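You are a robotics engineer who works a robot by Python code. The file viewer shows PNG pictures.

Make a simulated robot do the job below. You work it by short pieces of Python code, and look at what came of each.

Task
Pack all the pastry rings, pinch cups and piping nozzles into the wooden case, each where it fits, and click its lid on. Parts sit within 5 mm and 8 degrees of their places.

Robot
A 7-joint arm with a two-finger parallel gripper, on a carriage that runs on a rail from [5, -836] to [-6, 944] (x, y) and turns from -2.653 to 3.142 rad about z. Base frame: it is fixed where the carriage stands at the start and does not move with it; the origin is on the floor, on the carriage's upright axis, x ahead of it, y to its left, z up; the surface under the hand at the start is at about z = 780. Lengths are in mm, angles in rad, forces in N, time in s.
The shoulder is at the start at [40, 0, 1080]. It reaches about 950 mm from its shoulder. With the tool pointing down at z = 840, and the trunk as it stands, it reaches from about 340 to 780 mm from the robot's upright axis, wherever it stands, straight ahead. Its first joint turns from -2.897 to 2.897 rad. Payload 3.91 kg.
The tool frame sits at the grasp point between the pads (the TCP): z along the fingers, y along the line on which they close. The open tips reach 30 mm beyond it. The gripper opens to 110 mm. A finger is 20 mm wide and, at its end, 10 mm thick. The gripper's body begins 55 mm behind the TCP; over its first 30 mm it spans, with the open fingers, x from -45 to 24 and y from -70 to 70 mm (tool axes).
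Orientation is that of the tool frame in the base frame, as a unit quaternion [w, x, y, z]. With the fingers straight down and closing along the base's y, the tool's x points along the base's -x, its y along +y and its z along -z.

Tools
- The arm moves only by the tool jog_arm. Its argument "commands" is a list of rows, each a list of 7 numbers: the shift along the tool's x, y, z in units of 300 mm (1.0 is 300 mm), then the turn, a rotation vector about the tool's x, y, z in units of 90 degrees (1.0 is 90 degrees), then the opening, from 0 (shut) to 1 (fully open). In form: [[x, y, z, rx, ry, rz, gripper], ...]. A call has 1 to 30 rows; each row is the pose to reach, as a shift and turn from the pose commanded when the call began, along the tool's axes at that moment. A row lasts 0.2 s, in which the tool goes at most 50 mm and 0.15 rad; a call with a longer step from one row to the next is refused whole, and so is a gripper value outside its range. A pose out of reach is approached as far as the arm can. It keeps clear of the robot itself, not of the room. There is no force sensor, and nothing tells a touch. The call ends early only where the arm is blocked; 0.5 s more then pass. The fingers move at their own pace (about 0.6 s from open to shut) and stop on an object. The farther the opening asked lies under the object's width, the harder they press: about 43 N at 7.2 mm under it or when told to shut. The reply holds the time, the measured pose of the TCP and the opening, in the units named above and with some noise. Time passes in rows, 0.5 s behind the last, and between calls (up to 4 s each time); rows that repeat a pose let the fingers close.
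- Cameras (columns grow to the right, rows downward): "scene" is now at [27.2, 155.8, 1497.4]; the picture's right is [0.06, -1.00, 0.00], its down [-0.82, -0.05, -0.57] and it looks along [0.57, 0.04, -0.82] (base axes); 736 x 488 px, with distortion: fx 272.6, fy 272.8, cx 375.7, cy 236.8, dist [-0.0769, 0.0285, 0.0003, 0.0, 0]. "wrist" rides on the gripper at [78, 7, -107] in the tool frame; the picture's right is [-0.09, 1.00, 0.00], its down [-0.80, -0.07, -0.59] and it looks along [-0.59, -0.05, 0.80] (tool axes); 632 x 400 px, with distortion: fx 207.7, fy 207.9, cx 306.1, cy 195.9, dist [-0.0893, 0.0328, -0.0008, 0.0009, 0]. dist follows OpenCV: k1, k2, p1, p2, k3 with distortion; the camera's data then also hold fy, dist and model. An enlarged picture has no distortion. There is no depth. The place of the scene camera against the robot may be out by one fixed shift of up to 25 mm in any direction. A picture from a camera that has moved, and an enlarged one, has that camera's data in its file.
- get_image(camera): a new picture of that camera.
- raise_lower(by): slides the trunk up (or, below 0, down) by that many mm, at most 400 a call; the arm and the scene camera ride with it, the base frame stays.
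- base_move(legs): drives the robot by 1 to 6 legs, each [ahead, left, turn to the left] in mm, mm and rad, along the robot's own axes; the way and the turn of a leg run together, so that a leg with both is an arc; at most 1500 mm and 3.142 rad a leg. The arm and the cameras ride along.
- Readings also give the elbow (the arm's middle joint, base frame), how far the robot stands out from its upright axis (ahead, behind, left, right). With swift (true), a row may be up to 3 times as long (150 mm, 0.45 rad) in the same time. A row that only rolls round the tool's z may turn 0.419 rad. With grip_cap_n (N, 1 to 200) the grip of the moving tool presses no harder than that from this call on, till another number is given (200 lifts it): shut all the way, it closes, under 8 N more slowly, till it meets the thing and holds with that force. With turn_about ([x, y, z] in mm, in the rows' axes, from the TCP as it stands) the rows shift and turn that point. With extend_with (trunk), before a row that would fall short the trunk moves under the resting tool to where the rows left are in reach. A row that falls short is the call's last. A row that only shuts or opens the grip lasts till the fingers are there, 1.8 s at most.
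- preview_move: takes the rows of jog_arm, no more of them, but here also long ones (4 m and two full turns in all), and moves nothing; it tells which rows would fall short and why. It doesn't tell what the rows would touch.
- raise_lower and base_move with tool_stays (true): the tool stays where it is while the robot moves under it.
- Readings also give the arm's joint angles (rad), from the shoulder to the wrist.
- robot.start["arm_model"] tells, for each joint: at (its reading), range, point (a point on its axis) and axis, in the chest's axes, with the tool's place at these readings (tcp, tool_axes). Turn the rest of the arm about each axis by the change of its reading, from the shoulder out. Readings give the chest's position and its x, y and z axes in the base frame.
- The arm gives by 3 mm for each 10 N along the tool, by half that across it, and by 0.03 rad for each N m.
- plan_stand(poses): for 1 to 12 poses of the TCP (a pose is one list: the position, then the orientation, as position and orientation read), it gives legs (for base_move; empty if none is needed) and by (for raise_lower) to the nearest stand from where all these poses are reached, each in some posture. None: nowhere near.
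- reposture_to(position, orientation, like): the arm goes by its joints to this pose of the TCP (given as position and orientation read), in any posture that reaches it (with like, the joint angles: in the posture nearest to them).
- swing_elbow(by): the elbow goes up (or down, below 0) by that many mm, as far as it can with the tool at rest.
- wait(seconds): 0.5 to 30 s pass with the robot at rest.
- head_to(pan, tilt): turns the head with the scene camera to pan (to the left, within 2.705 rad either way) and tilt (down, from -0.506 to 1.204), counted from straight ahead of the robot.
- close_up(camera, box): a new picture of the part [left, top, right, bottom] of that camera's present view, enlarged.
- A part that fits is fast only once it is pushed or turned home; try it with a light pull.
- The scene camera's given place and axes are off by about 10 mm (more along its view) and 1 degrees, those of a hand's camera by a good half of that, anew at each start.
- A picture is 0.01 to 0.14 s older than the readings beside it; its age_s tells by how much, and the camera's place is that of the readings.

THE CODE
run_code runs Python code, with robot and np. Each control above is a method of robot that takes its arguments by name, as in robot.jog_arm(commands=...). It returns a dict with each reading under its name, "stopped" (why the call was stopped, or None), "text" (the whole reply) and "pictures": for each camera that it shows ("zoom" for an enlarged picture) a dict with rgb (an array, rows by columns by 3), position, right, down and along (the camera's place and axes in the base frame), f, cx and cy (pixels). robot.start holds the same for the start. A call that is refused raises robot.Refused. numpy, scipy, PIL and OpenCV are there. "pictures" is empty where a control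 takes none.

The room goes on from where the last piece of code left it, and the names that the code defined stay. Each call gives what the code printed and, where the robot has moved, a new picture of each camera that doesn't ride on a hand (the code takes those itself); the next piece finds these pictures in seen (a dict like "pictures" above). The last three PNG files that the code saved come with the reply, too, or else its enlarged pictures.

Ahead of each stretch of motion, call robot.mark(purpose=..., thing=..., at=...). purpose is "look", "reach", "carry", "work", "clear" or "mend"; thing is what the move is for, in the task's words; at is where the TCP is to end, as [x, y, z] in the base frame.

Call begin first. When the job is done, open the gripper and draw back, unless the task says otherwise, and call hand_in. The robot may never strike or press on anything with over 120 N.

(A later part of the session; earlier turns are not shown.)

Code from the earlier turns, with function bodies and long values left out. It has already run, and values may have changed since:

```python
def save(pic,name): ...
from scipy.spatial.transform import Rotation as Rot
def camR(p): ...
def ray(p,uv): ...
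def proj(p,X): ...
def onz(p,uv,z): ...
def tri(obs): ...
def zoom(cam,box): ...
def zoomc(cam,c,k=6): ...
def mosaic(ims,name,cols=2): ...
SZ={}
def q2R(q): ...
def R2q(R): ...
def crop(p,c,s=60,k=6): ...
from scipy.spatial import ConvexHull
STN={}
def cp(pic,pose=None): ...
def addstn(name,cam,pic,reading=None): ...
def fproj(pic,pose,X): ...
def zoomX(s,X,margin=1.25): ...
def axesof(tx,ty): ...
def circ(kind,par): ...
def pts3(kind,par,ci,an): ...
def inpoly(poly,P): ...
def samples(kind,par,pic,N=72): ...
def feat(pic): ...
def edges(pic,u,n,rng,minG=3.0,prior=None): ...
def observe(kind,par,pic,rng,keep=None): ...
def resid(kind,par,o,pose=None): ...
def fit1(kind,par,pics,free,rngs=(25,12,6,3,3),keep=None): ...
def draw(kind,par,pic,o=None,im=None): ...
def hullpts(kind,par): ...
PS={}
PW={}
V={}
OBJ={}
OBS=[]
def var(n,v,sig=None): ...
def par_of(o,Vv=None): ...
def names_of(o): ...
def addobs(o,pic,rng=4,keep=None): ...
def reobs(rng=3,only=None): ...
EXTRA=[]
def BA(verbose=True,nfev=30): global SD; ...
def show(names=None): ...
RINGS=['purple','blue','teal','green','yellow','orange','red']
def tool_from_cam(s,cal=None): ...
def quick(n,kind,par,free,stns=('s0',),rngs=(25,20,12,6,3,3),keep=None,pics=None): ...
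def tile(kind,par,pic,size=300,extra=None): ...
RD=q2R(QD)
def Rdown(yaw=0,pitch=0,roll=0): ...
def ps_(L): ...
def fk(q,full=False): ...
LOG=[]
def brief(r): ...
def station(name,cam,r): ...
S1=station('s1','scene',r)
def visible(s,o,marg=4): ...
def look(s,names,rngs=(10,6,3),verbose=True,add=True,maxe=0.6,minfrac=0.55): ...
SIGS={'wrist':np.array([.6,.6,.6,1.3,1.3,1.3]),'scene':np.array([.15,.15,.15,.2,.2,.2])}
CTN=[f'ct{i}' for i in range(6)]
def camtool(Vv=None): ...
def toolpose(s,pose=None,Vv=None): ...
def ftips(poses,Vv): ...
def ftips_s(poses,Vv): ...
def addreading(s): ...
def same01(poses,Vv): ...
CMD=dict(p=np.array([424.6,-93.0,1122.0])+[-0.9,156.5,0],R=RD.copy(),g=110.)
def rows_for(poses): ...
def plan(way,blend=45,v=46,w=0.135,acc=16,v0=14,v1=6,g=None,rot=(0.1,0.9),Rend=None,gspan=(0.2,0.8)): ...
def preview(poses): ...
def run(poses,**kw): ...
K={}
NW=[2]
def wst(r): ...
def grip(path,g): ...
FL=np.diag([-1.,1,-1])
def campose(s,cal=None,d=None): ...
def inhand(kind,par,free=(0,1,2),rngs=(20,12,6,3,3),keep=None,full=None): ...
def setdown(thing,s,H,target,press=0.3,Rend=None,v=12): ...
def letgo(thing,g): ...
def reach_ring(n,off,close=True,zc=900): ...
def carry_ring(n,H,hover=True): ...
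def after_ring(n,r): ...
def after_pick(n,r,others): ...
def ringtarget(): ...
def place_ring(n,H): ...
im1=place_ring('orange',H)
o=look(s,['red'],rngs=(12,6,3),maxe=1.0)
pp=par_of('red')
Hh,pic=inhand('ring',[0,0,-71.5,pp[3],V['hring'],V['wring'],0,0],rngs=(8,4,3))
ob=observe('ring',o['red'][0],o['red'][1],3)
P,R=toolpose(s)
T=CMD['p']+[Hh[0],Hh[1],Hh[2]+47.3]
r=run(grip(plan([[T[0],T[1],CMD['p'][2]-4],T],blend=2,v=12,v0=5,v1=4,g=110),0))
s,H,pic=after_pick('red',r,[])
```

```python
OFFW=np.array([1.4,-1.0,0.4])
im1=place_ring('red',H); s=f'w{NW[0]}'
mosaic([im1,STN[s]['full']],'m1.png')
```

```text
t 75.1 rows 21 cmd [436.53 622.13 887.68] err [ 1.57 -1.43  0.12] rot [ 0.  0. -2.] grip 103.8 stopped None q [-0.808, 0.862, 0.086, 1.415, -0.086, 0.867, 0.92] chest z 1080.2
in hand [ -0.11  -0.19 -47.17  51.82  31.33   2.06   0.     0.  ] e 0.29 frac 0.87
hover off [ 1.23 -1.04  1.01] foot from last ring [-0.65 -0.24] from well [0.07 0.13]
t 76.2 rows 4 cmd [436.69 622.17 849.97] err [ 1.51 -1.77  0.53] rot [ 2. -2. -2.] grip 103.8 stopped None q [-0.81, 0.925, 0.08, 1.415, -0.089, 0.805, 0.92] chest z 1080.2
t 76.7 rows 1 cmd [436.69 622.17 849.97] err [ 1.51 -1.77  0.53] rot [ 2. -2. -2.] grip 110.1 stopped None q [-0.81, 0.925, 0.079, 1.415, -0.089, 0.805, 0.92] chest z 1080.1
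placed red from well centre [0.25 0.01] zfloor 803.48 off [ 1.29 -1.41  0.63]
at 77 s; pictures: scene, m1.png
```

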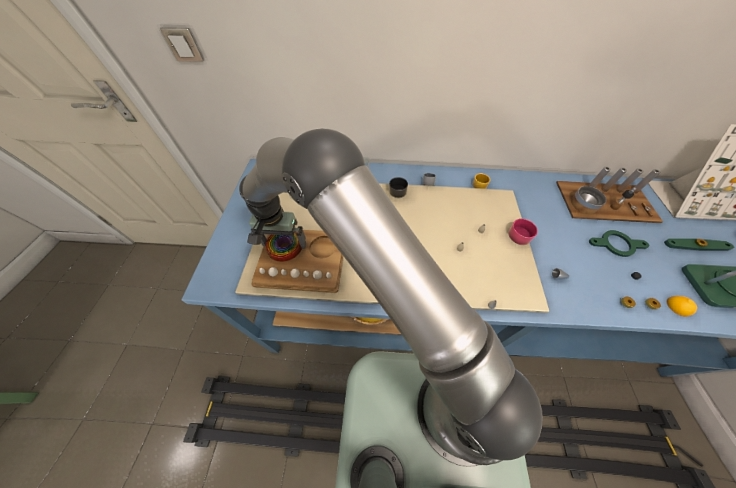

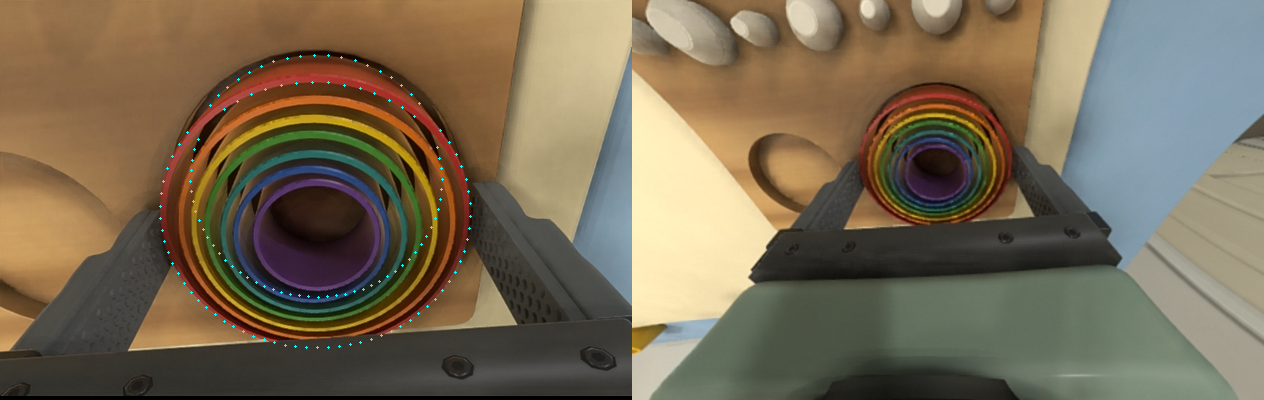

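```python
_circ=circ
def circ(kind,par):
    if kind=='cup':
        R,h,w=par[3:6]; Rb=R-(par[8] if len(par)>8 else 0); return np.array([(Rb,0),(R,h),(R-w,3),(R-w,h)])
    if kind=='peg':  # base radius, height, top radius, straight part
        return np.array([(par[3],0),(par[3],par[8]),(par[5],par[4])])
    return _circ(kind,par)
def samples(kind,par,pic,N=72):
    pose=campose(pic['stn']); an=np.arange(N)*2*np.pi/N; nC=len(circ(kind,par))
    U=[fproj(pic,pose,pts3(kind,par,np.full(N,i),an)) for i in range(nC)]
    def nrm(u):
        t=np.roll(u,-1,0)-np.roll(u,1,0); n=np.c_[t[:,1],-t[:,0]]; n/=np.linalg.norm(n,axis=1,keepdims=True)
        return n*np.sign(((u-u.mean(0))*n).sum(1))[:,None]
    out=[]
    def add(i,m):
        n=nrm(U[i])
        for j in np.where(m)[0]: out.append((i,an[j],*U[i][j],*n[j]))
    if kind in('ring','cup','noz','peg','lying'):
        ids=[0,1] if kind in('ring','cup') else [0,1,2]
        allp=np.vstack([U[i] for i in ids]); hv=set(ConvexHull(allp).vertices)
        for k,i in enumerate(ids):
            m=np.array([k*N+j in hv for j in range(N)])
            if kind=='peg' and i==2: m[:]=True
            if kind=='noz' and i==2: continue
            add(i,m)
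        if kind=='noz': add(3,np.ones(N,bool))
        if kind=='ring':
            add(2,inpoly(U[3],U[2])>3); add(3,inpoly(U[2],U[3])>3)
        if kind=='cup': add(3,np.ones(N,bool))
    if kind=='well':
        add(0,np.ones(N,bool)); add(1,inpoly(U[0],U[1])>6)
    return np.array(out)
_circ2=circ
def circ(kind,par):
    if kind=='noz':  # par[5] is the radius of the hole in the tip
        R,h,rt=par[3:6]; return np.array([(R,0),(R,par[8]),(rt+0.9,h),(rt,h)])
    return _circ2(kind,par)
STN['s2']=dict(STN['s1']); 
S2=station('s2','scene',r); print(S2['position']-S1['position'])
zm=V['zmat']; ims=[]
CU={}
CU['pink']=([546,-113.5,zm,37.5,41,3,0,0,0],[PS['pink'],PW['pink'],zoomX('s2',hullpts('cup',[546,-113.5,zm,37.5,41,3,0,0,0]))],[0,1,3,4,5,8])
CU['black']=([710,285,zm,32.5,38,3,0,0,0],[PS['black'],zoomX('s2',hullpts('cup',[710,285,zm,32.5,38,3,0,0,0]))],[0,1,3,4,5,8])
CU['gold']=([772,-22,zm-12,27.5,35,3,0,0,0],[SZ['gold'],K['gold_w2'],zoomX('s2',hullpts('cup',[772,-22,zm-10,27.5,35,3,0,0,0]))],[0,1,2,3,5])
CU['grey']=([757,172,zm-6,22.5,32,3,0.33,0,0],[SZ['cups'],K['grey_s1'],K['grey_w21'],K['grey_w22']],[0,1,2,3,4,5,6,7])
CF={}
for n,(par,pics,free) in CU.items():
    par,O,e=fit1('cup',par,pics,[0,1,2] if n in('gold','grey') else [0,1],(20,12,8))
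    par,O,e=fit1('cup',par,pics,free,(8,5,3,3)); CF[n]=par; print(n,par,round(e,2),[round(o['frac'],2) for o in O])
    ims+=[tile('cup',par,p) for p in pics]
mosaic(ims,'m1.png',4)
```

```text
[ 0.   0.5 -1. ]
pink [ 543.11 -114.74  793.37   37.94   41.7     3.01    0.      0.      1.59] 0.24 [np.float64(0.9), np.float64(0.91), np.float64(0.88)]
black [709.44 284.98 793.37  31.76  39.29   0.16   0.     0.     0.08] 0.33 [np.float64(0.87), np.float64(0.87)]
gold [777.89 -23.29 780.47  27.86  35.     2.99   0.     0.     0.  ] 0.17 [np.float64(0.77), np.float64(0.62), np.float64(0.84)]
grey [760.44 171.54 787.14  19.74  34.81  -0.02   0.42   0.     0.  ] 0.28 [np.float64(0.9), np.float64(0.84), np.float64(0.47), np.float64(0.34)]
at 77 s; pictures: m1.png
```

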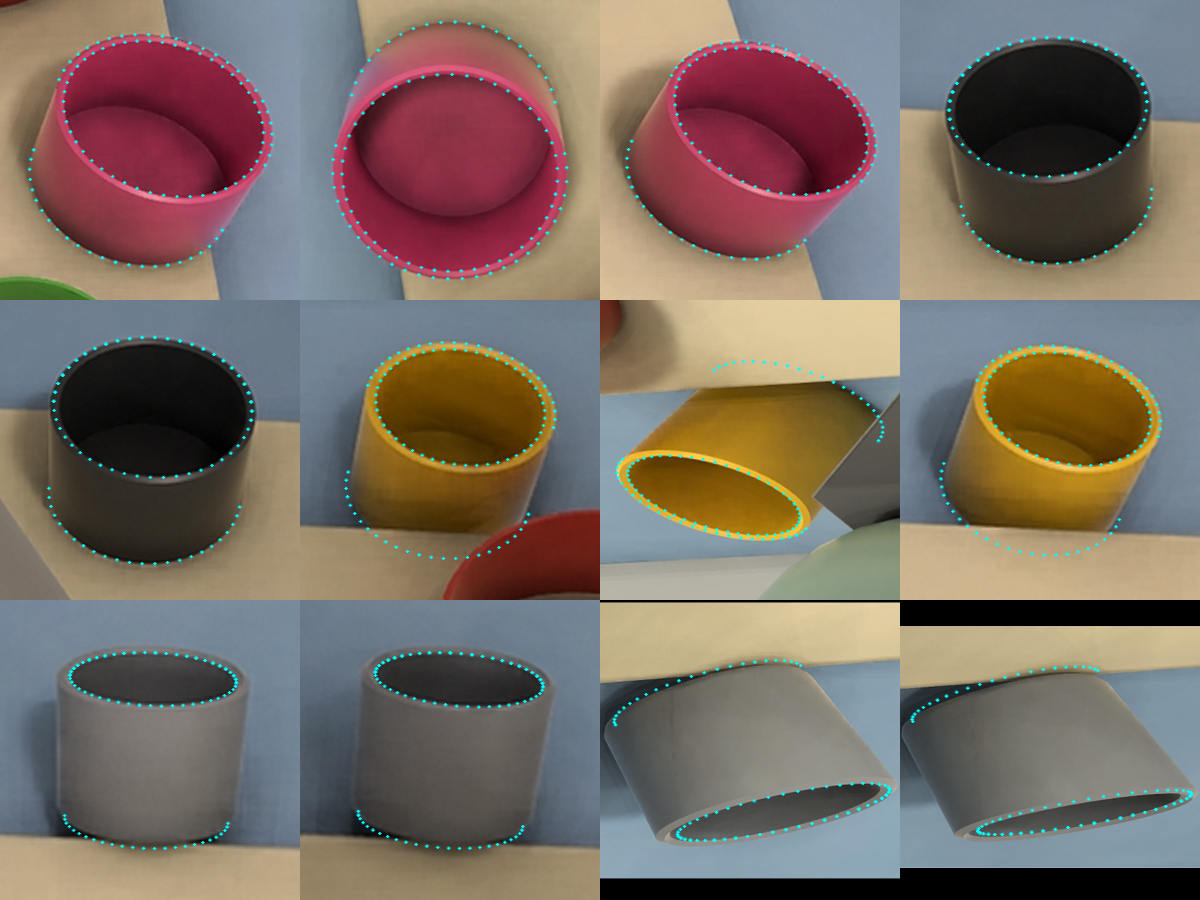

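```python
SIGS['scene']=np.array([.5,.5,.6,.6,.6,.6])
EXTRA[:]=[e for e in EXTRA if e[0] is not same01]
def same01(poses,Vv):
    return np.r_[(poses['w1'][0]-poses['w0'][0]-(poses['s1'][0]-poses['s0'][0]))/0.15,Rot.from_matrix(poses['w1'][1]@poses['w0'][1].T).as_rotvec()/0.0003]
EXTRA.append((same01,['w0','w1','s0','s1'],[]))
BA(); print(V['zmat'],V['zcase'],V['zfloor'],V['hring'],[round(V[n+'.R'],2) for n in RINGS],[round(V[k],2) for k in CTN]); show(['W1','W2'])
zm=V['zmat']; ims=[]
init=dict(pink=([543,-114.7,zm,38,41.7,3,0,0,1.5],[0,1,4]),black=([709.5,285,zm,33,38.5,3,0,0,1.5],[0,1,4]),gold=([777.9,-23.3,780.5,28,35.5,3,0,0,1.5],[0,1,2]),grey=([760.5,171.5,789,23,32.5,3,0.42,0,1.5],[0,1,2,4,6,7]))
for n,(par,free) in init.items():
    pics=CU[n][1]
    par,O,e=fit1('cup',par,pics,free,(4,3,2,2)); CF[n]=par; print(n,par,round(e,2),[round(o['frac'],2) for o in O])
    if n!='pink': ims+=[tile('cup',par,p) for p in pics]
mosaic(ims,'m1.png',5)
print('wall/table back edge',onz(cp(SZ['cups']),[(300,143),(700,159)],780.7),'mat back edge',onz(cp(SZ['cups']),[(100,254),(680,280)],zm))
```

```text
it 1 wrist [ 2.74  2.82  1.59 -3.09 -5.53  3.4 ] [0.29 0.29 0.52 0.64 0.56 0.57]
scene [ -2.88   7.32 -12.05   0.46  -5.17  -6.73] [0.69 0.7  0.71 0.78 0.72 0.58]
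793.376899258542 814.6210941679993 803.4925692690492 31.316257271401838 [21.88, 26.89, 31.84, 36.83, 41.81, 46.77, 51.8] [73.02, 9.03, -106.65, -0.13, 0.02, -0.06]
W1 [437.63 620.79 814.62  54.55  11.69   0.     0.     0.  ] [('w17', 0.68, 81), ('w19', 0.69, 80), ('w20', 0.67, 77), ('w23', 0.93, 73), ('w24', 0.95, 62)]
W2 [443.32 504.98 814.62  40.54  11.57   0.     0.     0.  ] [('w17', 0.18, 64), ('w19', 0.37, 61), ('w20', 0.23, 54), ('w23', 0.26, 59), ('w24', 0.3, 56)]
pink [ 543.2  -114.71  793.38   38.     41.5     3.      0.      0.      1.5 ] 0.29 [np.float64(0.84), np.float64(0.85), np.float64(0.78)]
black [709.17 284.93 793.38  33.    37.98   3.     0.     0.     1.5 ] 0.15 [np.float64(0.88), np.float64(0.9)]
gold [777.79 -23.22 779.95  28.    35.5    3.     0.     0.     1.5 ] 0.2 [np.float64(0.7), np.float64(0.45), np.float64(0.75)]
grey [759.94 171.25 788.89  23.    33.13   3.     0.44   0.01   1.5 ] 0.54 [np.float64(0.7), np.float64(0.68), np.float64(0.39), np.float64(0.1)]
wall/table back edge [[872.39 267.98 780.7 ]
 [875.2   -1.39 780.7 ]] mat back edge [[744.14 381.23 793.38]
 [746.79  18.88 793.38]]
at 77 s; pictures: m1.png
```

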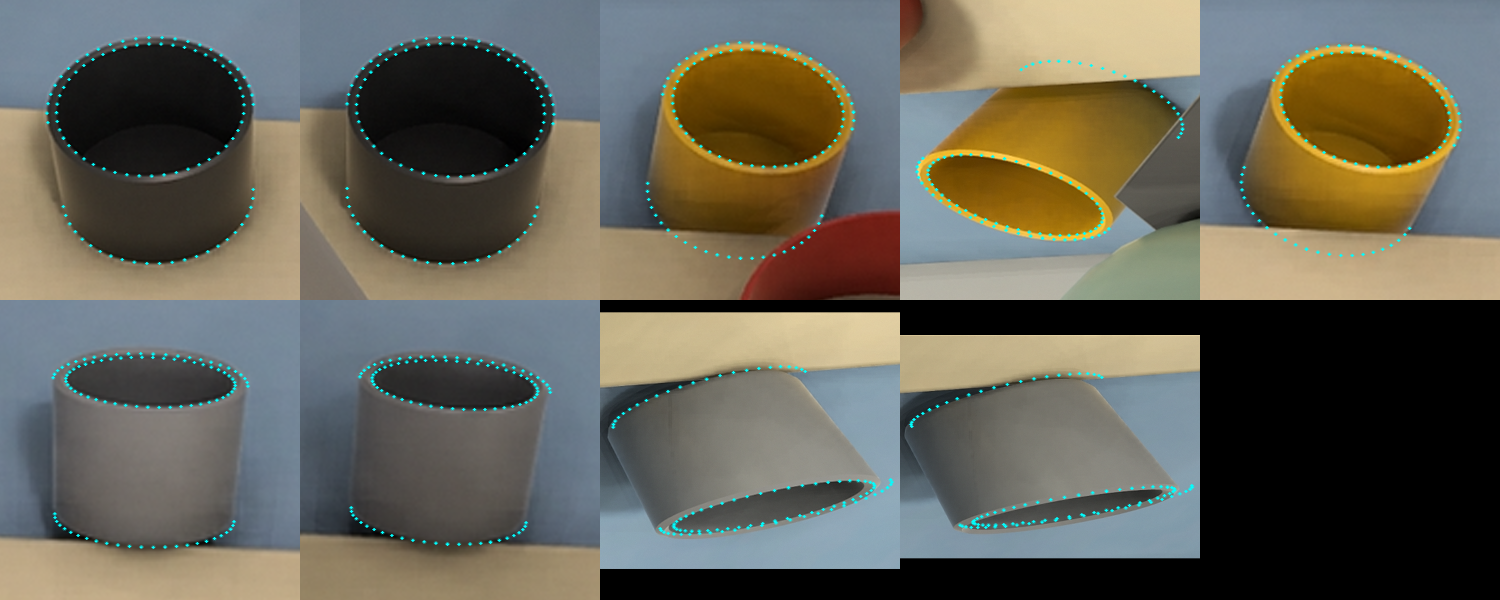

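```python
pp=CF['pink']; ZG=pp[2]+pp[4]-14+30; T=np.array([pp[0],pp[1],ZG])-np.array([1.0,-0.6,0.2]); c=CMD['p']
robot.mark(purpose='reach',thing='pink pinch cup',at=[pp[0],pp[1],ZG])
r=run(grip(plan([[c[0],c[1],905],[T[0],T[1],912],T],blend=[26,32],v0=8,g=90,gspan=(0.15,0.6)),0)); s=wst(r)
H,pic=inhand('cup',[0,0,-16-41.5,38,41.5,3,0,0,1.5],rngs=(10,6,3,3))
H,pic=inhand('cup',H,free=(0,1,2,4,5,8),rngs=(3,3))
K['ly_'+s]=zoomc('wrist',proj(cp(STN[s]['full']),[396,-205,795])[0],6); K['ly_'+s]['stn']=s
mosaic([draw('cup',H,pic),STN[s]['full']],'m1.png')
```

```text
t 82.9 rows 23 cmd [ 542.2  -114.11  850.67] err [ 0.2  -0.59  0.33] rot [0. 0. 4.] grip 74.9 stopped None q [0.543, 0.845, 0.068, 1.587, -0.077, 0.71, -0.443] chest z 1079.0
in hand [  0.01  -0.13 -57.93  38.    41.5    3.     0.     0.     1.5 ] e 0.18 frac 0.88
in hand [ -0.02  -0.15 -54.98  38.    38.57   2.99   0.     0.     1.21] e 0.16 frac 0.93
at 83 s; pictures: scene, m1.png
```

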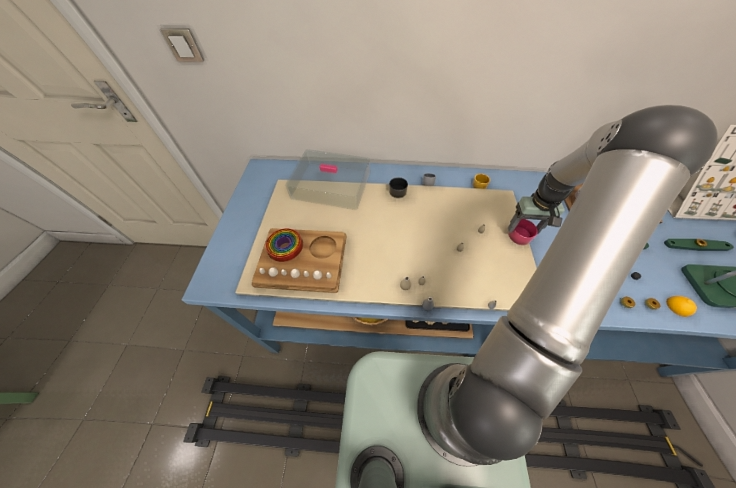

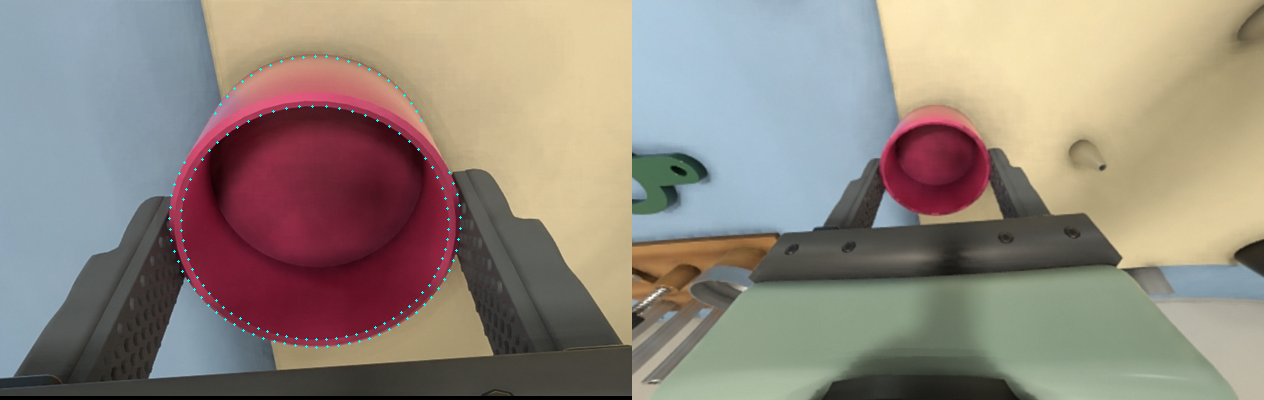

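```python
H=np.array([0.0,-0.13,-57.7,38,41.3,3,0,0,1.5])
w=par_of('W2'); tg=np.array([w[0],w[1],V['zfloor']]); OFF2=np.array([1.2,-0.9,0.4]); T=tg-H[:3]-OFF2; c=CMD['p']
robot.mark(purpose='carry',thing='pink pinch cup',at=list(map(float,T)))
r=run(plan([[c[0],c[1],925],[T[0],T[1],925],T+[0,0,22]],blend=[40,26],v0=8)); s=wst(r)
o=look(s,['W2','red2','W1'],rngs=(10,6,3),maxe=1.5,minfrac=0.25); BA(False)
H2,pic=inhand('cup',H,rngs=(6,3,3)); P,R=toolpose(s); foot=P+R@FL@H2[:3]; print('off',P-CMD['p'],'foot from well',foot-tg)
K['pegs_'+s]=zoomc('wrist',(430,50),1.7); K['pegs_'+s]['stn']=s
mosaic([draw('well',par_of('W2'),o['W2'][1]),STN[s]['full']],'m1.png')
assert np.linalg.norm((foot-tg)[:2])<1.8
off=0.5*OFF2+0.5*(P-CMD['p']); T=tg-H[:3]-off-[0,0,0.4]
r=run(plan([[T[0],T[1],CMD['p'][2]-4],T],blend=2,v=12,v0=6,v1=3))
r=letgo('pink pinch cup',86); s=wst(r)
OBJ['pink2']=dict(kind='cup',par=[var('pink2.x',w[0]),var('pink2.y',w[1]),'zfloor',var('pink.R',38,0.3),var('pink.h',41.3),3,0,0,1.5])
o=look(s,['pink2','red2'],rngs=(10,6,3),maxe=1.6,minfrac=0.3); BA(False); show(['pink2','W2']); print('off',toolpose(s)[0]-CMD['p'])
mosaic([draw('cup',par_of('pink2'),o['pink2'][1]),STN[s]['full']],'m2.png')
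```

```text
t 87.4 rows 20 cmd [442.12 506.01 882.79] err [ 0.48 -0.11 -0.59] rot [0. 0. 4.] grip 74.8 stopped None q [-0.623, 0.717, 0.119, 1.749, -0.126, 0.682, 0.808] chest z 1080.6
w26 W2 shift [0.4  0.48] e 0.4 frac 0.37 
w26 red2 shift [ 0.18 -0.06] e 0.61 frac 0.61 
w26 W1 shift [0.26 0.57] e 0.77 frac 0.52 
in hand [ -0.05  -0.14 -57.69  38.    41.3    3.     0.     0.     1.5 ] e 0.26 frac 0.88
off [ 0.78 -0.4  -0.57] foot from well [-0.44  0.51 21.04]
t 88.3 rows 3 cmd [442.33 505.76 860.88] err [ 0.07 -1.66 -0.68] rot [0. 0. 4.] grip 74.8 stopped None q [-0.628, 0.756, 0.112, 1.749, -0.131, 0.644, 0.812] chest z 1080.7
t 88.8 rows 1 cmd [442.33 505.76 860.88] err [ 0.07 -1.56 -0.78] rot [0. 0. 4.] grip 85.6 stopped None q [-0.628, 0.756, 0.112, 1.749, -0.131, 0.642, 0.812] chest z 1080.6
w27 pink2 shift [-1.   -0.34] e 0.4 frac 0.81 
w27 red2 shift [-0.59 -0.16] e 1.05 frac 0.44 
pink2 [442.3  504.62 803.39  37.79  42.22   3.     0.     0.     1.5 ] [('w27', 0.27, 118)]
W2 [443.28 505.04 814.65  40.54  11.57   0.     0.     0.  ] [('w19', 0.38, 61), ('w20', 0.27, 54), ('w23', 0.26, 59), ('w24', 0.31, 56), ('w26', 0.38, 41)]
off [ 0.5  -1.07  0.2 ]
at 89 s; pictures: scene, m1.png, m2.png
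```

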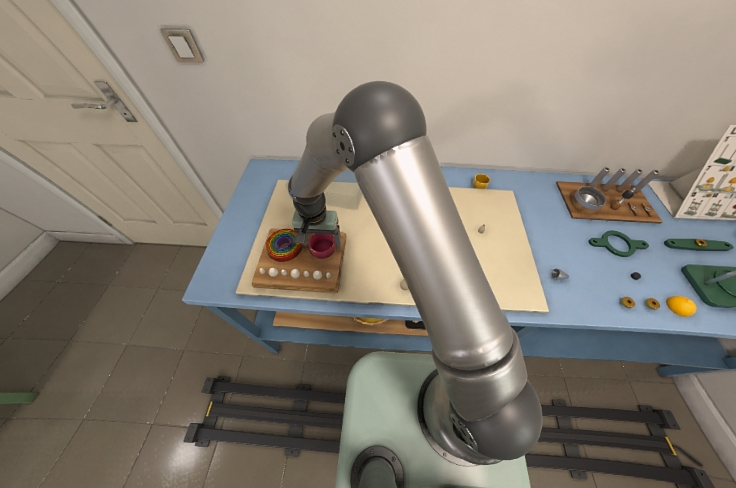

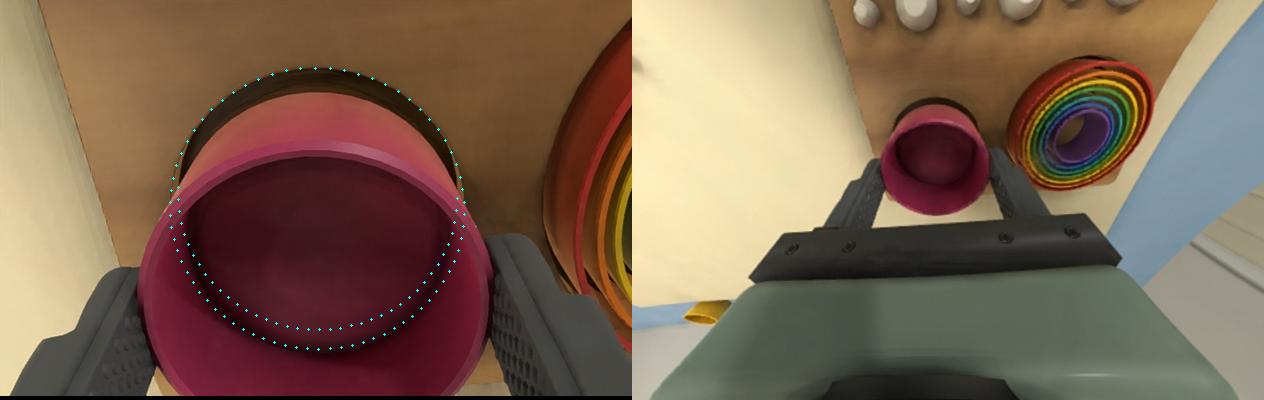

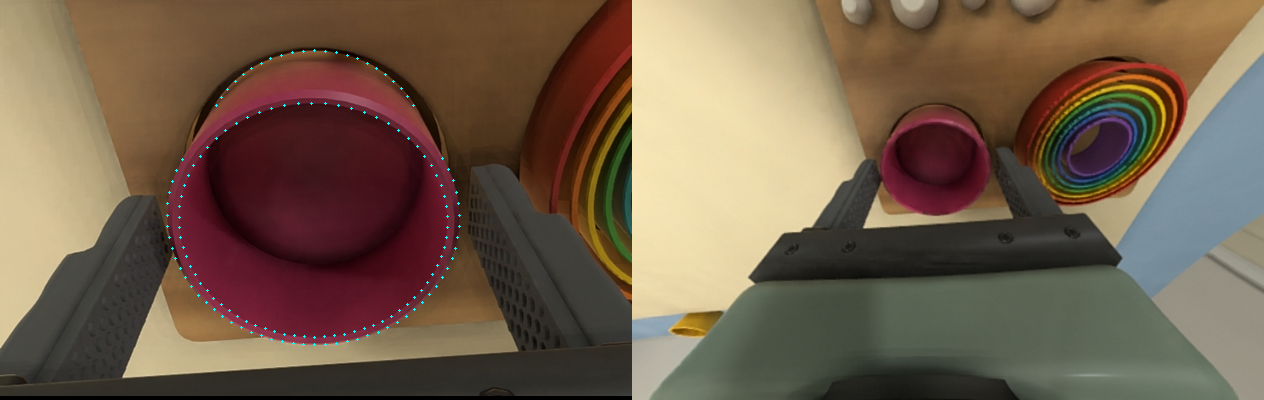

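```python
pp=CF['black']; ZG=pp[2]+pp[4]-15+30; T=np.array([pp[0],pp[1],ZG])-np.array([0.6,-0.5,0.2]); c=CMD['p']
robot.mark(purpose='reach',thing='black pinch cup',at=[pp[0],pp[1],ZG])
path=plan([[c[0],c[1],915],[T[0],T[1],912],T],blend=[26,30],v0=8,g=20,gspan=(0.12,0.55)); preview(path)
r=run(grip(path,42)); s=wst(r)
H,pic=inhand('cup',[0,0,-15-38,33,38.3,3,0,0,1.5],rngs=(10,6,3,3))
for n,X in dict(grey=[768,171,805],gold=[778,-23,800]).items():
    K[n+'_'+s]=zoomc('wrist',proj(cp(STN[s]['full']),X)[0],6); K[n+'_'+s]['stn']=s
K['lid_'+s]=zoomc('wrist',(520,170),2.5); K['lid_'+s]['stn']=s
mosaic([draw('cup',H,pic),STN[s]['full'],K['grey_'+s],K['lid_'+s]],'m1.png')
```

```text
14 rows: every row is in reach
t 92.1 rows 15 cmd [708.57 285.43 846.16] err [ 0.93 -1.33 15.64] rot [ 0. -4.  0.] grip 38.3 stopped None q [-0.14, 1.103, 0.103, 1.012, -0.106, 1.028, 0.243] chest z 1081.1
time_s: 92.1
position: [709.5, 284.1, 861.8]
orientation: [0.002, 0.0, 1.0, 0.0]
grip_width: 38.3
joint angles: [-0.14, 1.103, 0.103, 1.012, -0.106, 1.028, 0.243]
elbow: [391.3, 212.2, 1220.0]
joints allow a turn about the tool's z of: [3.142, -3.665]
trunk travel left (down, up): [-525.0, 65.0]
robot x, y, heading: [-0.5, 161.8, 0.006]
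stands out: [761.0, 209.0, 998.0, 1203.0]
chest position: [-3.6, 157.4, 1081.1]
chest axes: [[1.0, 0.0, 0.002], [0.0, 1.0, 0.0003], [-0.002, -0.0003, 1.0]]
head pan, tilt: [0.063, 0.963]
Traceback (most recent call last):
  File "code30", line 5, in <module>
    r=run(grip(path,42)); s=wst(r)
  File "code13", line 78, in run
    if r['stopped'] or np.linalg.norm(P-CMD['p'])>8: print(r['text']); raise RuntimeError('did not arrive')
                                                                       ^^^^^^^^^^^^^^^^^^^^^^^^^^^^^^^^^^^^
RuntimeError: did not arrive
at 92 s; pictures: scene
```

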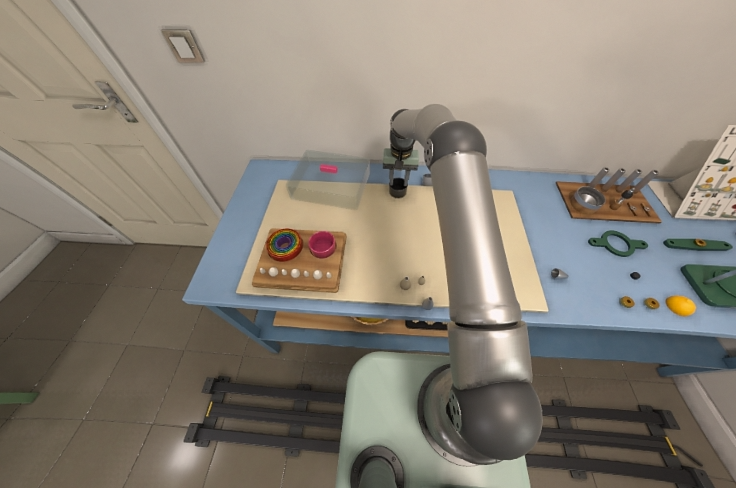

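```python
r=LOG[-1]; s=wst(r)
H,pic=inhand('cup',[0,0,-30-38,33,38.3,3,0,0,1.5],rngs=(10,6,3,3))
zz=zoomc('wrist',(305,160),5); z2=zoomc('scene',(398,183),6)
mosaic([draw('cup',H,pic),zz,z2,STN[s]['full']],'m1.png')
for p,R,g in path[-6:]: print(p,g)
```

```text
in hand [ -0.86  -0.17 -69.68  33.    38.3    3.     0.     0.     1.5 ] e 0.25 frac 0.69
[658.01 327.27 912.57] 20.0
[685.9  304.19 911.14] 20.0
[704.39 288.89 899.26] 20.0
[708.57 285.43 875.53] 20.0
[708.57 285.43 856.39] 20.0
[708.57 285.43 846.16] 20.0
at 92 s; pictures: m1.png
```

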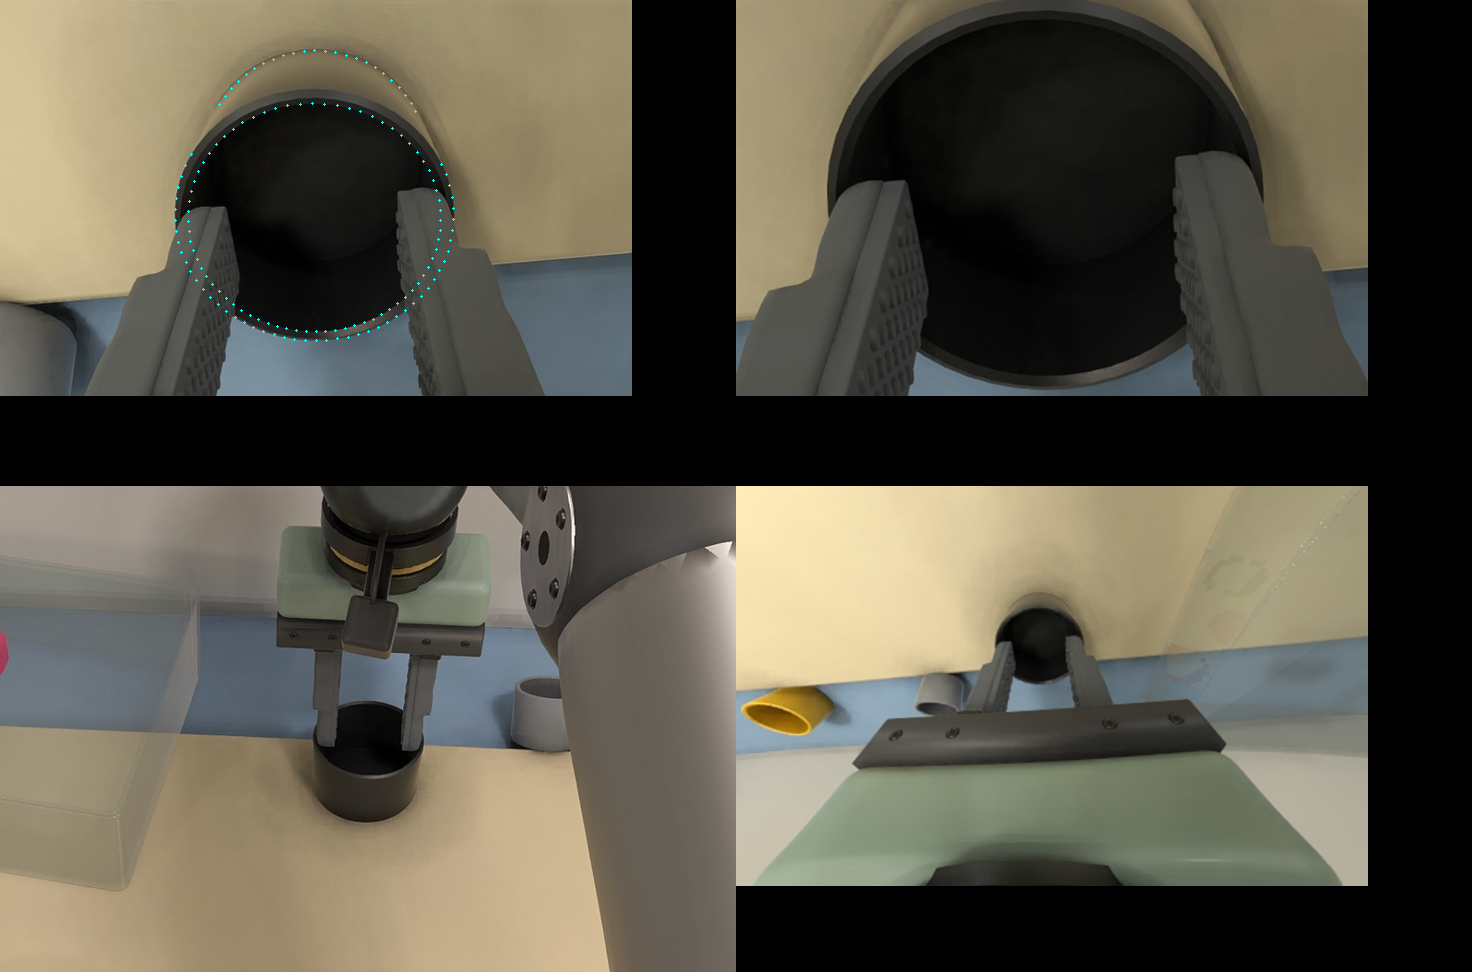

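```python
for n,X in dict(grey=[768,171,805],gold=[778,-23,800]).items():
    K[n+'_'+s]=zoomc('wrist',proj(cp(STN[s]['full']),X)[0],6); K[n+'_'+s]['stn']=s
K['lid_'+s]=zoomc('wrist',(520,130),2.2); K['lid_'+s]['stn']=s
c=CMD['p'].copy()
robot.mark(purpose='mend',thing='black pinch cup',at=[709.2,285,866])
try:
    r=run([(c+[0,0,12],RD,38),(c+[0,0,20],RD,38),(c+[0,0,20],RD,20)],grip_cap_n=200)
except RuntimeError as e: print(e)
r=LOG[-1]; s=wst(r)
H,pic=inhand('cup',[0,0,-35-38,33,38.3,3,0,0,1.5],rngs=(16,10,6,3,3))
mosaic([draw('cup',H,pic),STN[s]['full']],'m1.png')
```

```text
t 93.4 rows 3 cmd [708.57 285.43 866.16] err [-0.17 -1.63 -1.06] rot [-2. -4. -2.] grip 20.7 stopped None q [-0.14, 1.087, 0.101, 1.026, -0.106, 1.03, 0.243] chest z 1081.0
in hand [  0.47   0.54 -73.55  33.    38.3    3.     0.     0.     1.5 ] e 0.14 frac 0.73
at 93 s; pictures: scene, m1.png
```

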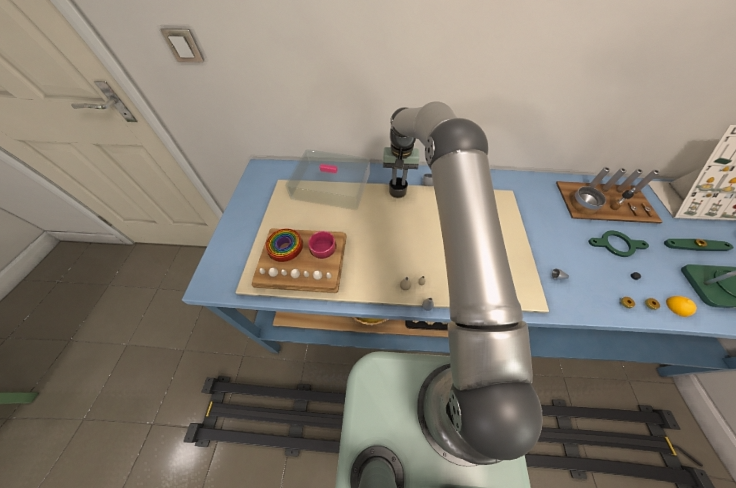

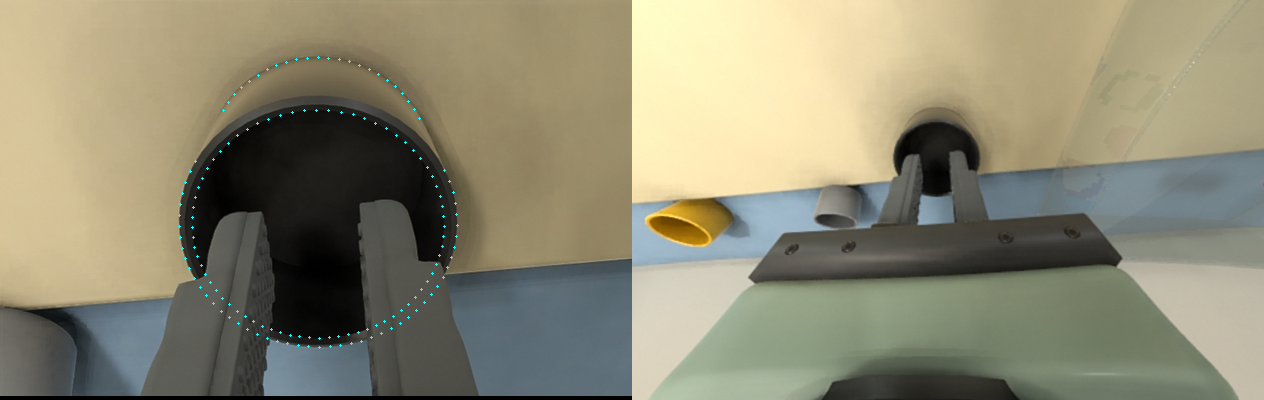

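```python
for n,X in dict(grey=[768,171,805],gold=[778,-23,800]).items():
    K[n+'_'+s]=zoomc('wrist',proj(cp(STN[s]['full']),X)[0],6); K[n+'_'+s]['stn']=s
T=CMD['p']+[0.3,0.4,-19]
robot.mark(purpose='reach',thing='black pinch cup',at=list(map(float,T)))
r=run(plan([T],v=10,v0=5,v1=3))
r=run(grip([],40)); s=wst(r)
H,pic=inhand('cup',[0,0,-15-38.3,32.8,38.3,3,0,0,1.5],rngs=(10,6,3,3))
mosaic([draw('cup',H,pic),zoomc('wrist',(305,160),5)],'m1.png')
```

```text
t 94.3 rows 3 cmd [708.87 285.83 847.16] err [-0.87 -0.73  0.34] rot [-2. -4. -2.] grip 20.7 stopped None q [-0.141, 1.117, 0.099, 1.025, -0.106, 1.004, 0.243] chest z 1081.0
t 94.9 rows 1 cmd [708.87 285.83 847.16] err [-0.87 -0.63  0.64] rot [-2. -4. -2.] grip 36.9 stopped None q [-0.141, 1.115, 0.099, 1.025, -0.108, 1.004, 0.243] chest z 1081.0
in hand [  0.11  -0.22 -53.21  32.8   38.3    3.     0.     0.     1.5 ] e 0.59 frac 0.65
at 95 s; pictures: scene, m1.png
```

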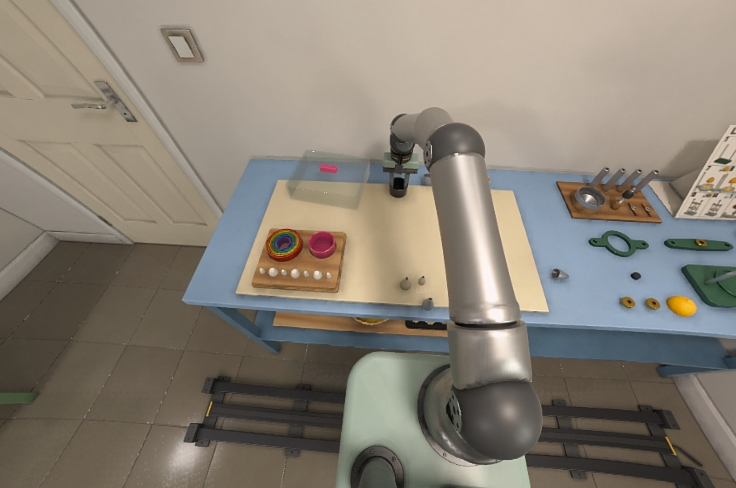

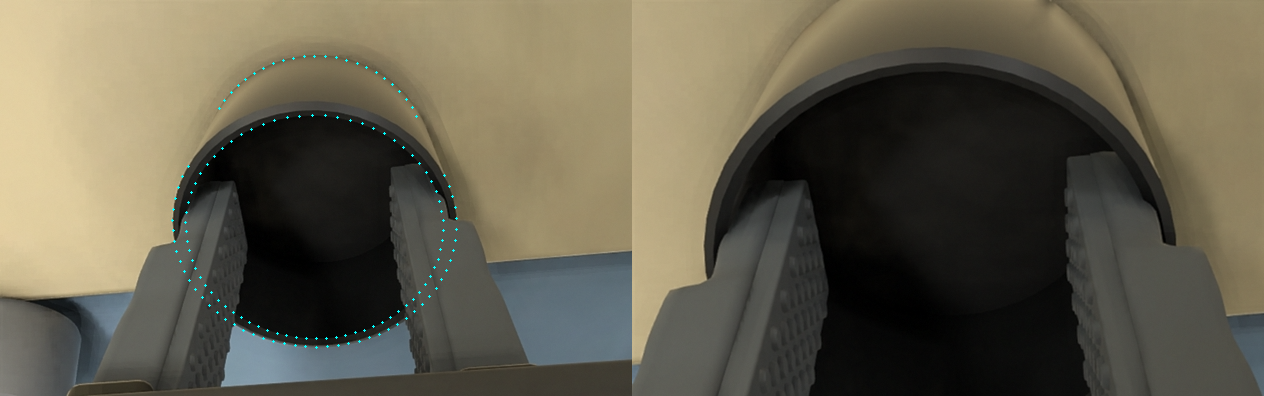

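```python
q=par_of('pink2'); w=par_of('W2')
robot.mark(purpose='carry',thing='black pinch cup',at=[q[0],q[1],860])
c=CMD['p'].copy()
r=run(plan([c+[0,0,25]],v=14,v0=5,v1=10,g=43,gspan=(0,0.01))); s=wst(r)
H,pic=inhand('cup',H,rngs=(16,10,6,3,3))
H2,pic=inhand('cup',H,free=(0,1,2,6,7),rngs=(4,3,3))
mosaic([draw('cup',H2,pic),zoomc('scene',(398,183),6)],'m1.png')
assert abs(H[2]+53.3)<2.5
OFF2=np.array([0.6,-0.9,0.1]); tg=np.array([q[0],q[1],V['zfloor']+3.2]); T=tg-H[:3]-OFF2; c=CMD['p']
r=run(plan([[c[0],c[1],935],[T[0],T[1],935],T+[0,0,46]],blend=[40,24],v0=14)); s=wst(r)
o=look(s,['W2','red2','W1','pink2'],rngs=(10,6,3),maxe=1.5,minfrac=0.25); BA(False)
H2,pic=inhand('cup',H2,free=(0,1,2,6,7),rngs=(6,3,3)); P,R=toolpose(s); foot=P+R@FL@H2[:3]; print('off',P-CMD['p'],'foot from pink',foot-par_of('pink2')[:3])
mosaic([draw('cup',H2,pic),draw('cup',par_of('pink2'),o['pink2'][1])],'m2.png')
```

```text
t 96.0 rows 3 cmd [708.87 285.83 872.16] err [-0.07 -0.53 -0.66] rot [-2. -4. -2.] grip 37.4 stopped None q [-0.141, 1.077, 0.101, 1.03, -0.105, 1.037, 0.243] chest z 1081.0
in hand [ -0.17   0.06 -52.8   32.8   38.3    3.     0.     0.     1.5 ] e 0.46 frac 0.55
in hand [ -0.24   0.45 -52.89  32.8   38.3    3.     0.01  -0.02   1.5 ] e 0.28 frac 0.65
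t 98.7 rows 12 cmd [441.87 505.46 905.29] err [ 1.03 -1.56 -0.19] rot [-4. -4. -2.] grip 37.6 stopped None q [-0.611, 0.67, 0.136, 1.749, -0.131, 0.731, 0.817] chest z 1078.7
w32 W2 shift [ 1.02 -0.08] e 1.1 frac 0.28 
w32 red2 shift [-0.28  1.27] e 0.56 frac 0.73 
w32 W1 shift [-0.44  1.38] e 0.7 frac 0.55 
w32 pink2 shift [-0.52  1.17] e 0.35 frac 0.42 
in hand [ -0.36   0.47 -52.79  32.8   38.3    3.     0.01  -0.02   1.5 ] e 0.31 frac 0.64
off [-0.41 -0.18 -0.12] foot from pink [-0.33  0.61 49.03]
at 99 s; pictures: scene, m1.png, m2.png
```

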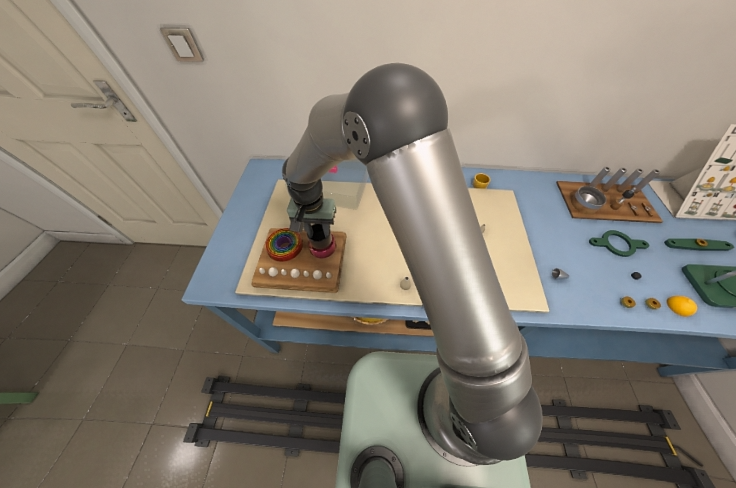

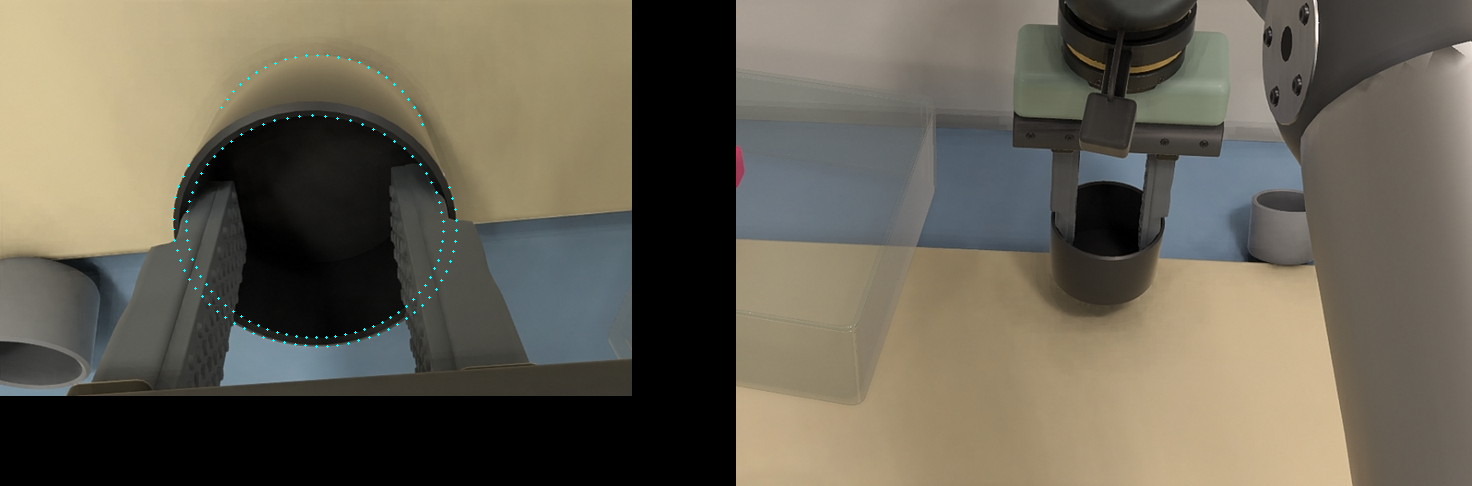

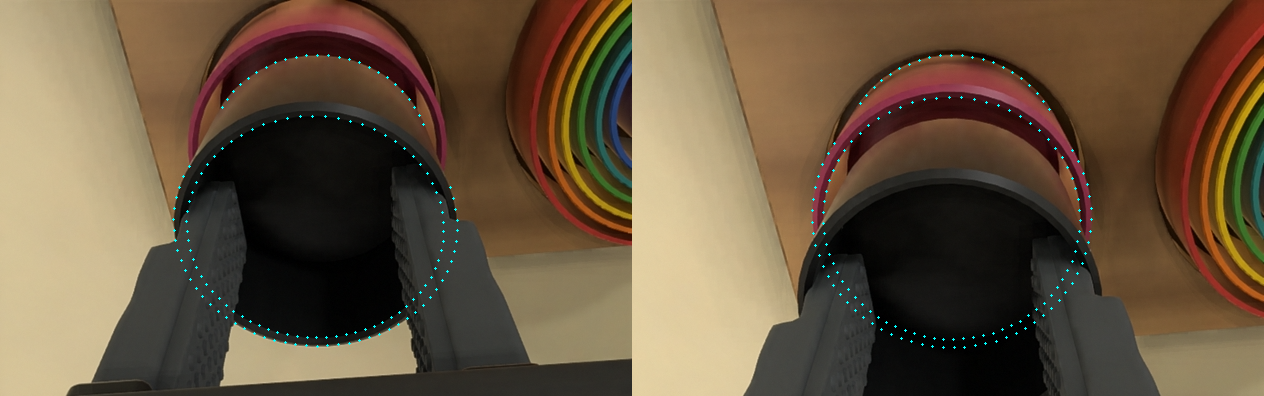

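```python
q=par_of('pink2'); w=par_of('W2')
d=np.array([q[0]+0.3,q[1],V['zfloor']+3.2-0.3])-foot; T=CMD['p']+d*[0.6,0.6,1]
robot.mark(purpose='carry',thing='black pinch cup',at=list(map(float,T)))
r=run(plan([[T[0],T[1],CMD['p'][2]-4],T],blend=2,v=12,v0=5,v1=3))
r=letgo('black pinch cup',12); s=wst(r)
OBJ['black2']=dict(kind='cup',par=[var('black2.x',q[0]),var('black2.y',q[1]),var('black2.z',V['zfloor']+3.2),var('black2.R',32.8,0.15),38.3,3,0,0,1.5])
o=look(s,['pink2','red2','black2'],rngs=(8,5,3),maxe=1.8,minfrac=0.3); BA(False); show(['black2','pink2','W2']); print('off',toolpose(s)[0]-CMD['p'])
im1=draw('cup',par_of('black2'),o['black2'][1])
# gold and grey cup from the close views
ims=[]
for n,free in (('gold',[0,1,2]),('grey',[0,1,2,6,7])):
    par=CF[n].copy(); par[3]={'gold':27.8,'grey':22.8}[n]; par[4]={'gold':35.1,'grey':31.9}[n]
    if n=='grey': par[6]=0.37; par[0]+=1.5
    pics=[K[n+'_w29'],K[n+'_w28'],CU[n][1][0],CU[n][1][-1] if n=='gold' else K['grey_w21']]
    par,O,e=fit1('cup',par,pics,free,(12,8,5,3,2),keep=(lambda s:s[:,0]>0)); CF[n]=par; print(n,par,round(e,2),[round(o['frac'],2) for o in O])
    ims+=[tile('cup',par,p) for p in pics]
mosaic(ims,'m2.png',4); mosaic([im1,STN[s]['full']],'m1.png')
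```

```text
t 99.9 rows 5 cmd [442.25 505.09 859.17] err [ 0.05 -0.19  1.53] rot [-4. -4. -2.] grip 37.5 stopped None q [-0.621, 0.752, 0.12, 1.751, -0.141, 0.648, 0.824] chest z 1078.8
t 100.7 rows 1 cmd [442.25 505.09 859.17] err [ 0.85 -0.19 -0.47] rot [ 0. -4. -2.] grip 11.8 stopped None q [-0.618, 0.756, 0.124, 1.752, -0.14, 0.641, 0.82] chest z 1078.7
w33 pink2 shift [1.29 0.54] e 1.14 frac 0.56 
w33 red2 shift [0.99 1.8 ] e 1.4 frac 0.46 
w33 black2 shift [-0.07 -0.79] e 1.52 frac 0.34 
black2 [440.4  503.76 805.73  32.78  38.3    3.     0.     0.     1.5 ] [('w33', 1.49, 49)]
pink2 [441.65 505.1  803.36  37.66  42.31   3.     0.     0.     1.5 ] [('w27', 0.36, 118), ('w32', 0.78, 62), ('w33', 0.8, 82)]
W2 [443.42 504.93 814.56  40.54  11.58   0.     0.     0.  ] [('w20', 0.28, 54), ('w23', 0.28, 59), ('w24', 0.35, 56), ('w26', 0.7, 41), ('w32', 3.4, 31)]
off [ 0.31 -0.89  0.02]
gold [778.32 -23.48 779.58  27.8   35.1    3.     0.     0.     1.5 ] 0.27 [np.float64(0.09), np.float64(0.59), np.float64(0.79), np.float64(0.77)]
grey [761.23 171.14 789.37  22.8   31.9    3.     0.43   0.01   1.5 ] 0.61 [np.float64(0.41), np.float64(0.29), np.float64(0.76), np.float64(0.36)]
at 101 s; pictures: scene, m2.png, m1.png
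```

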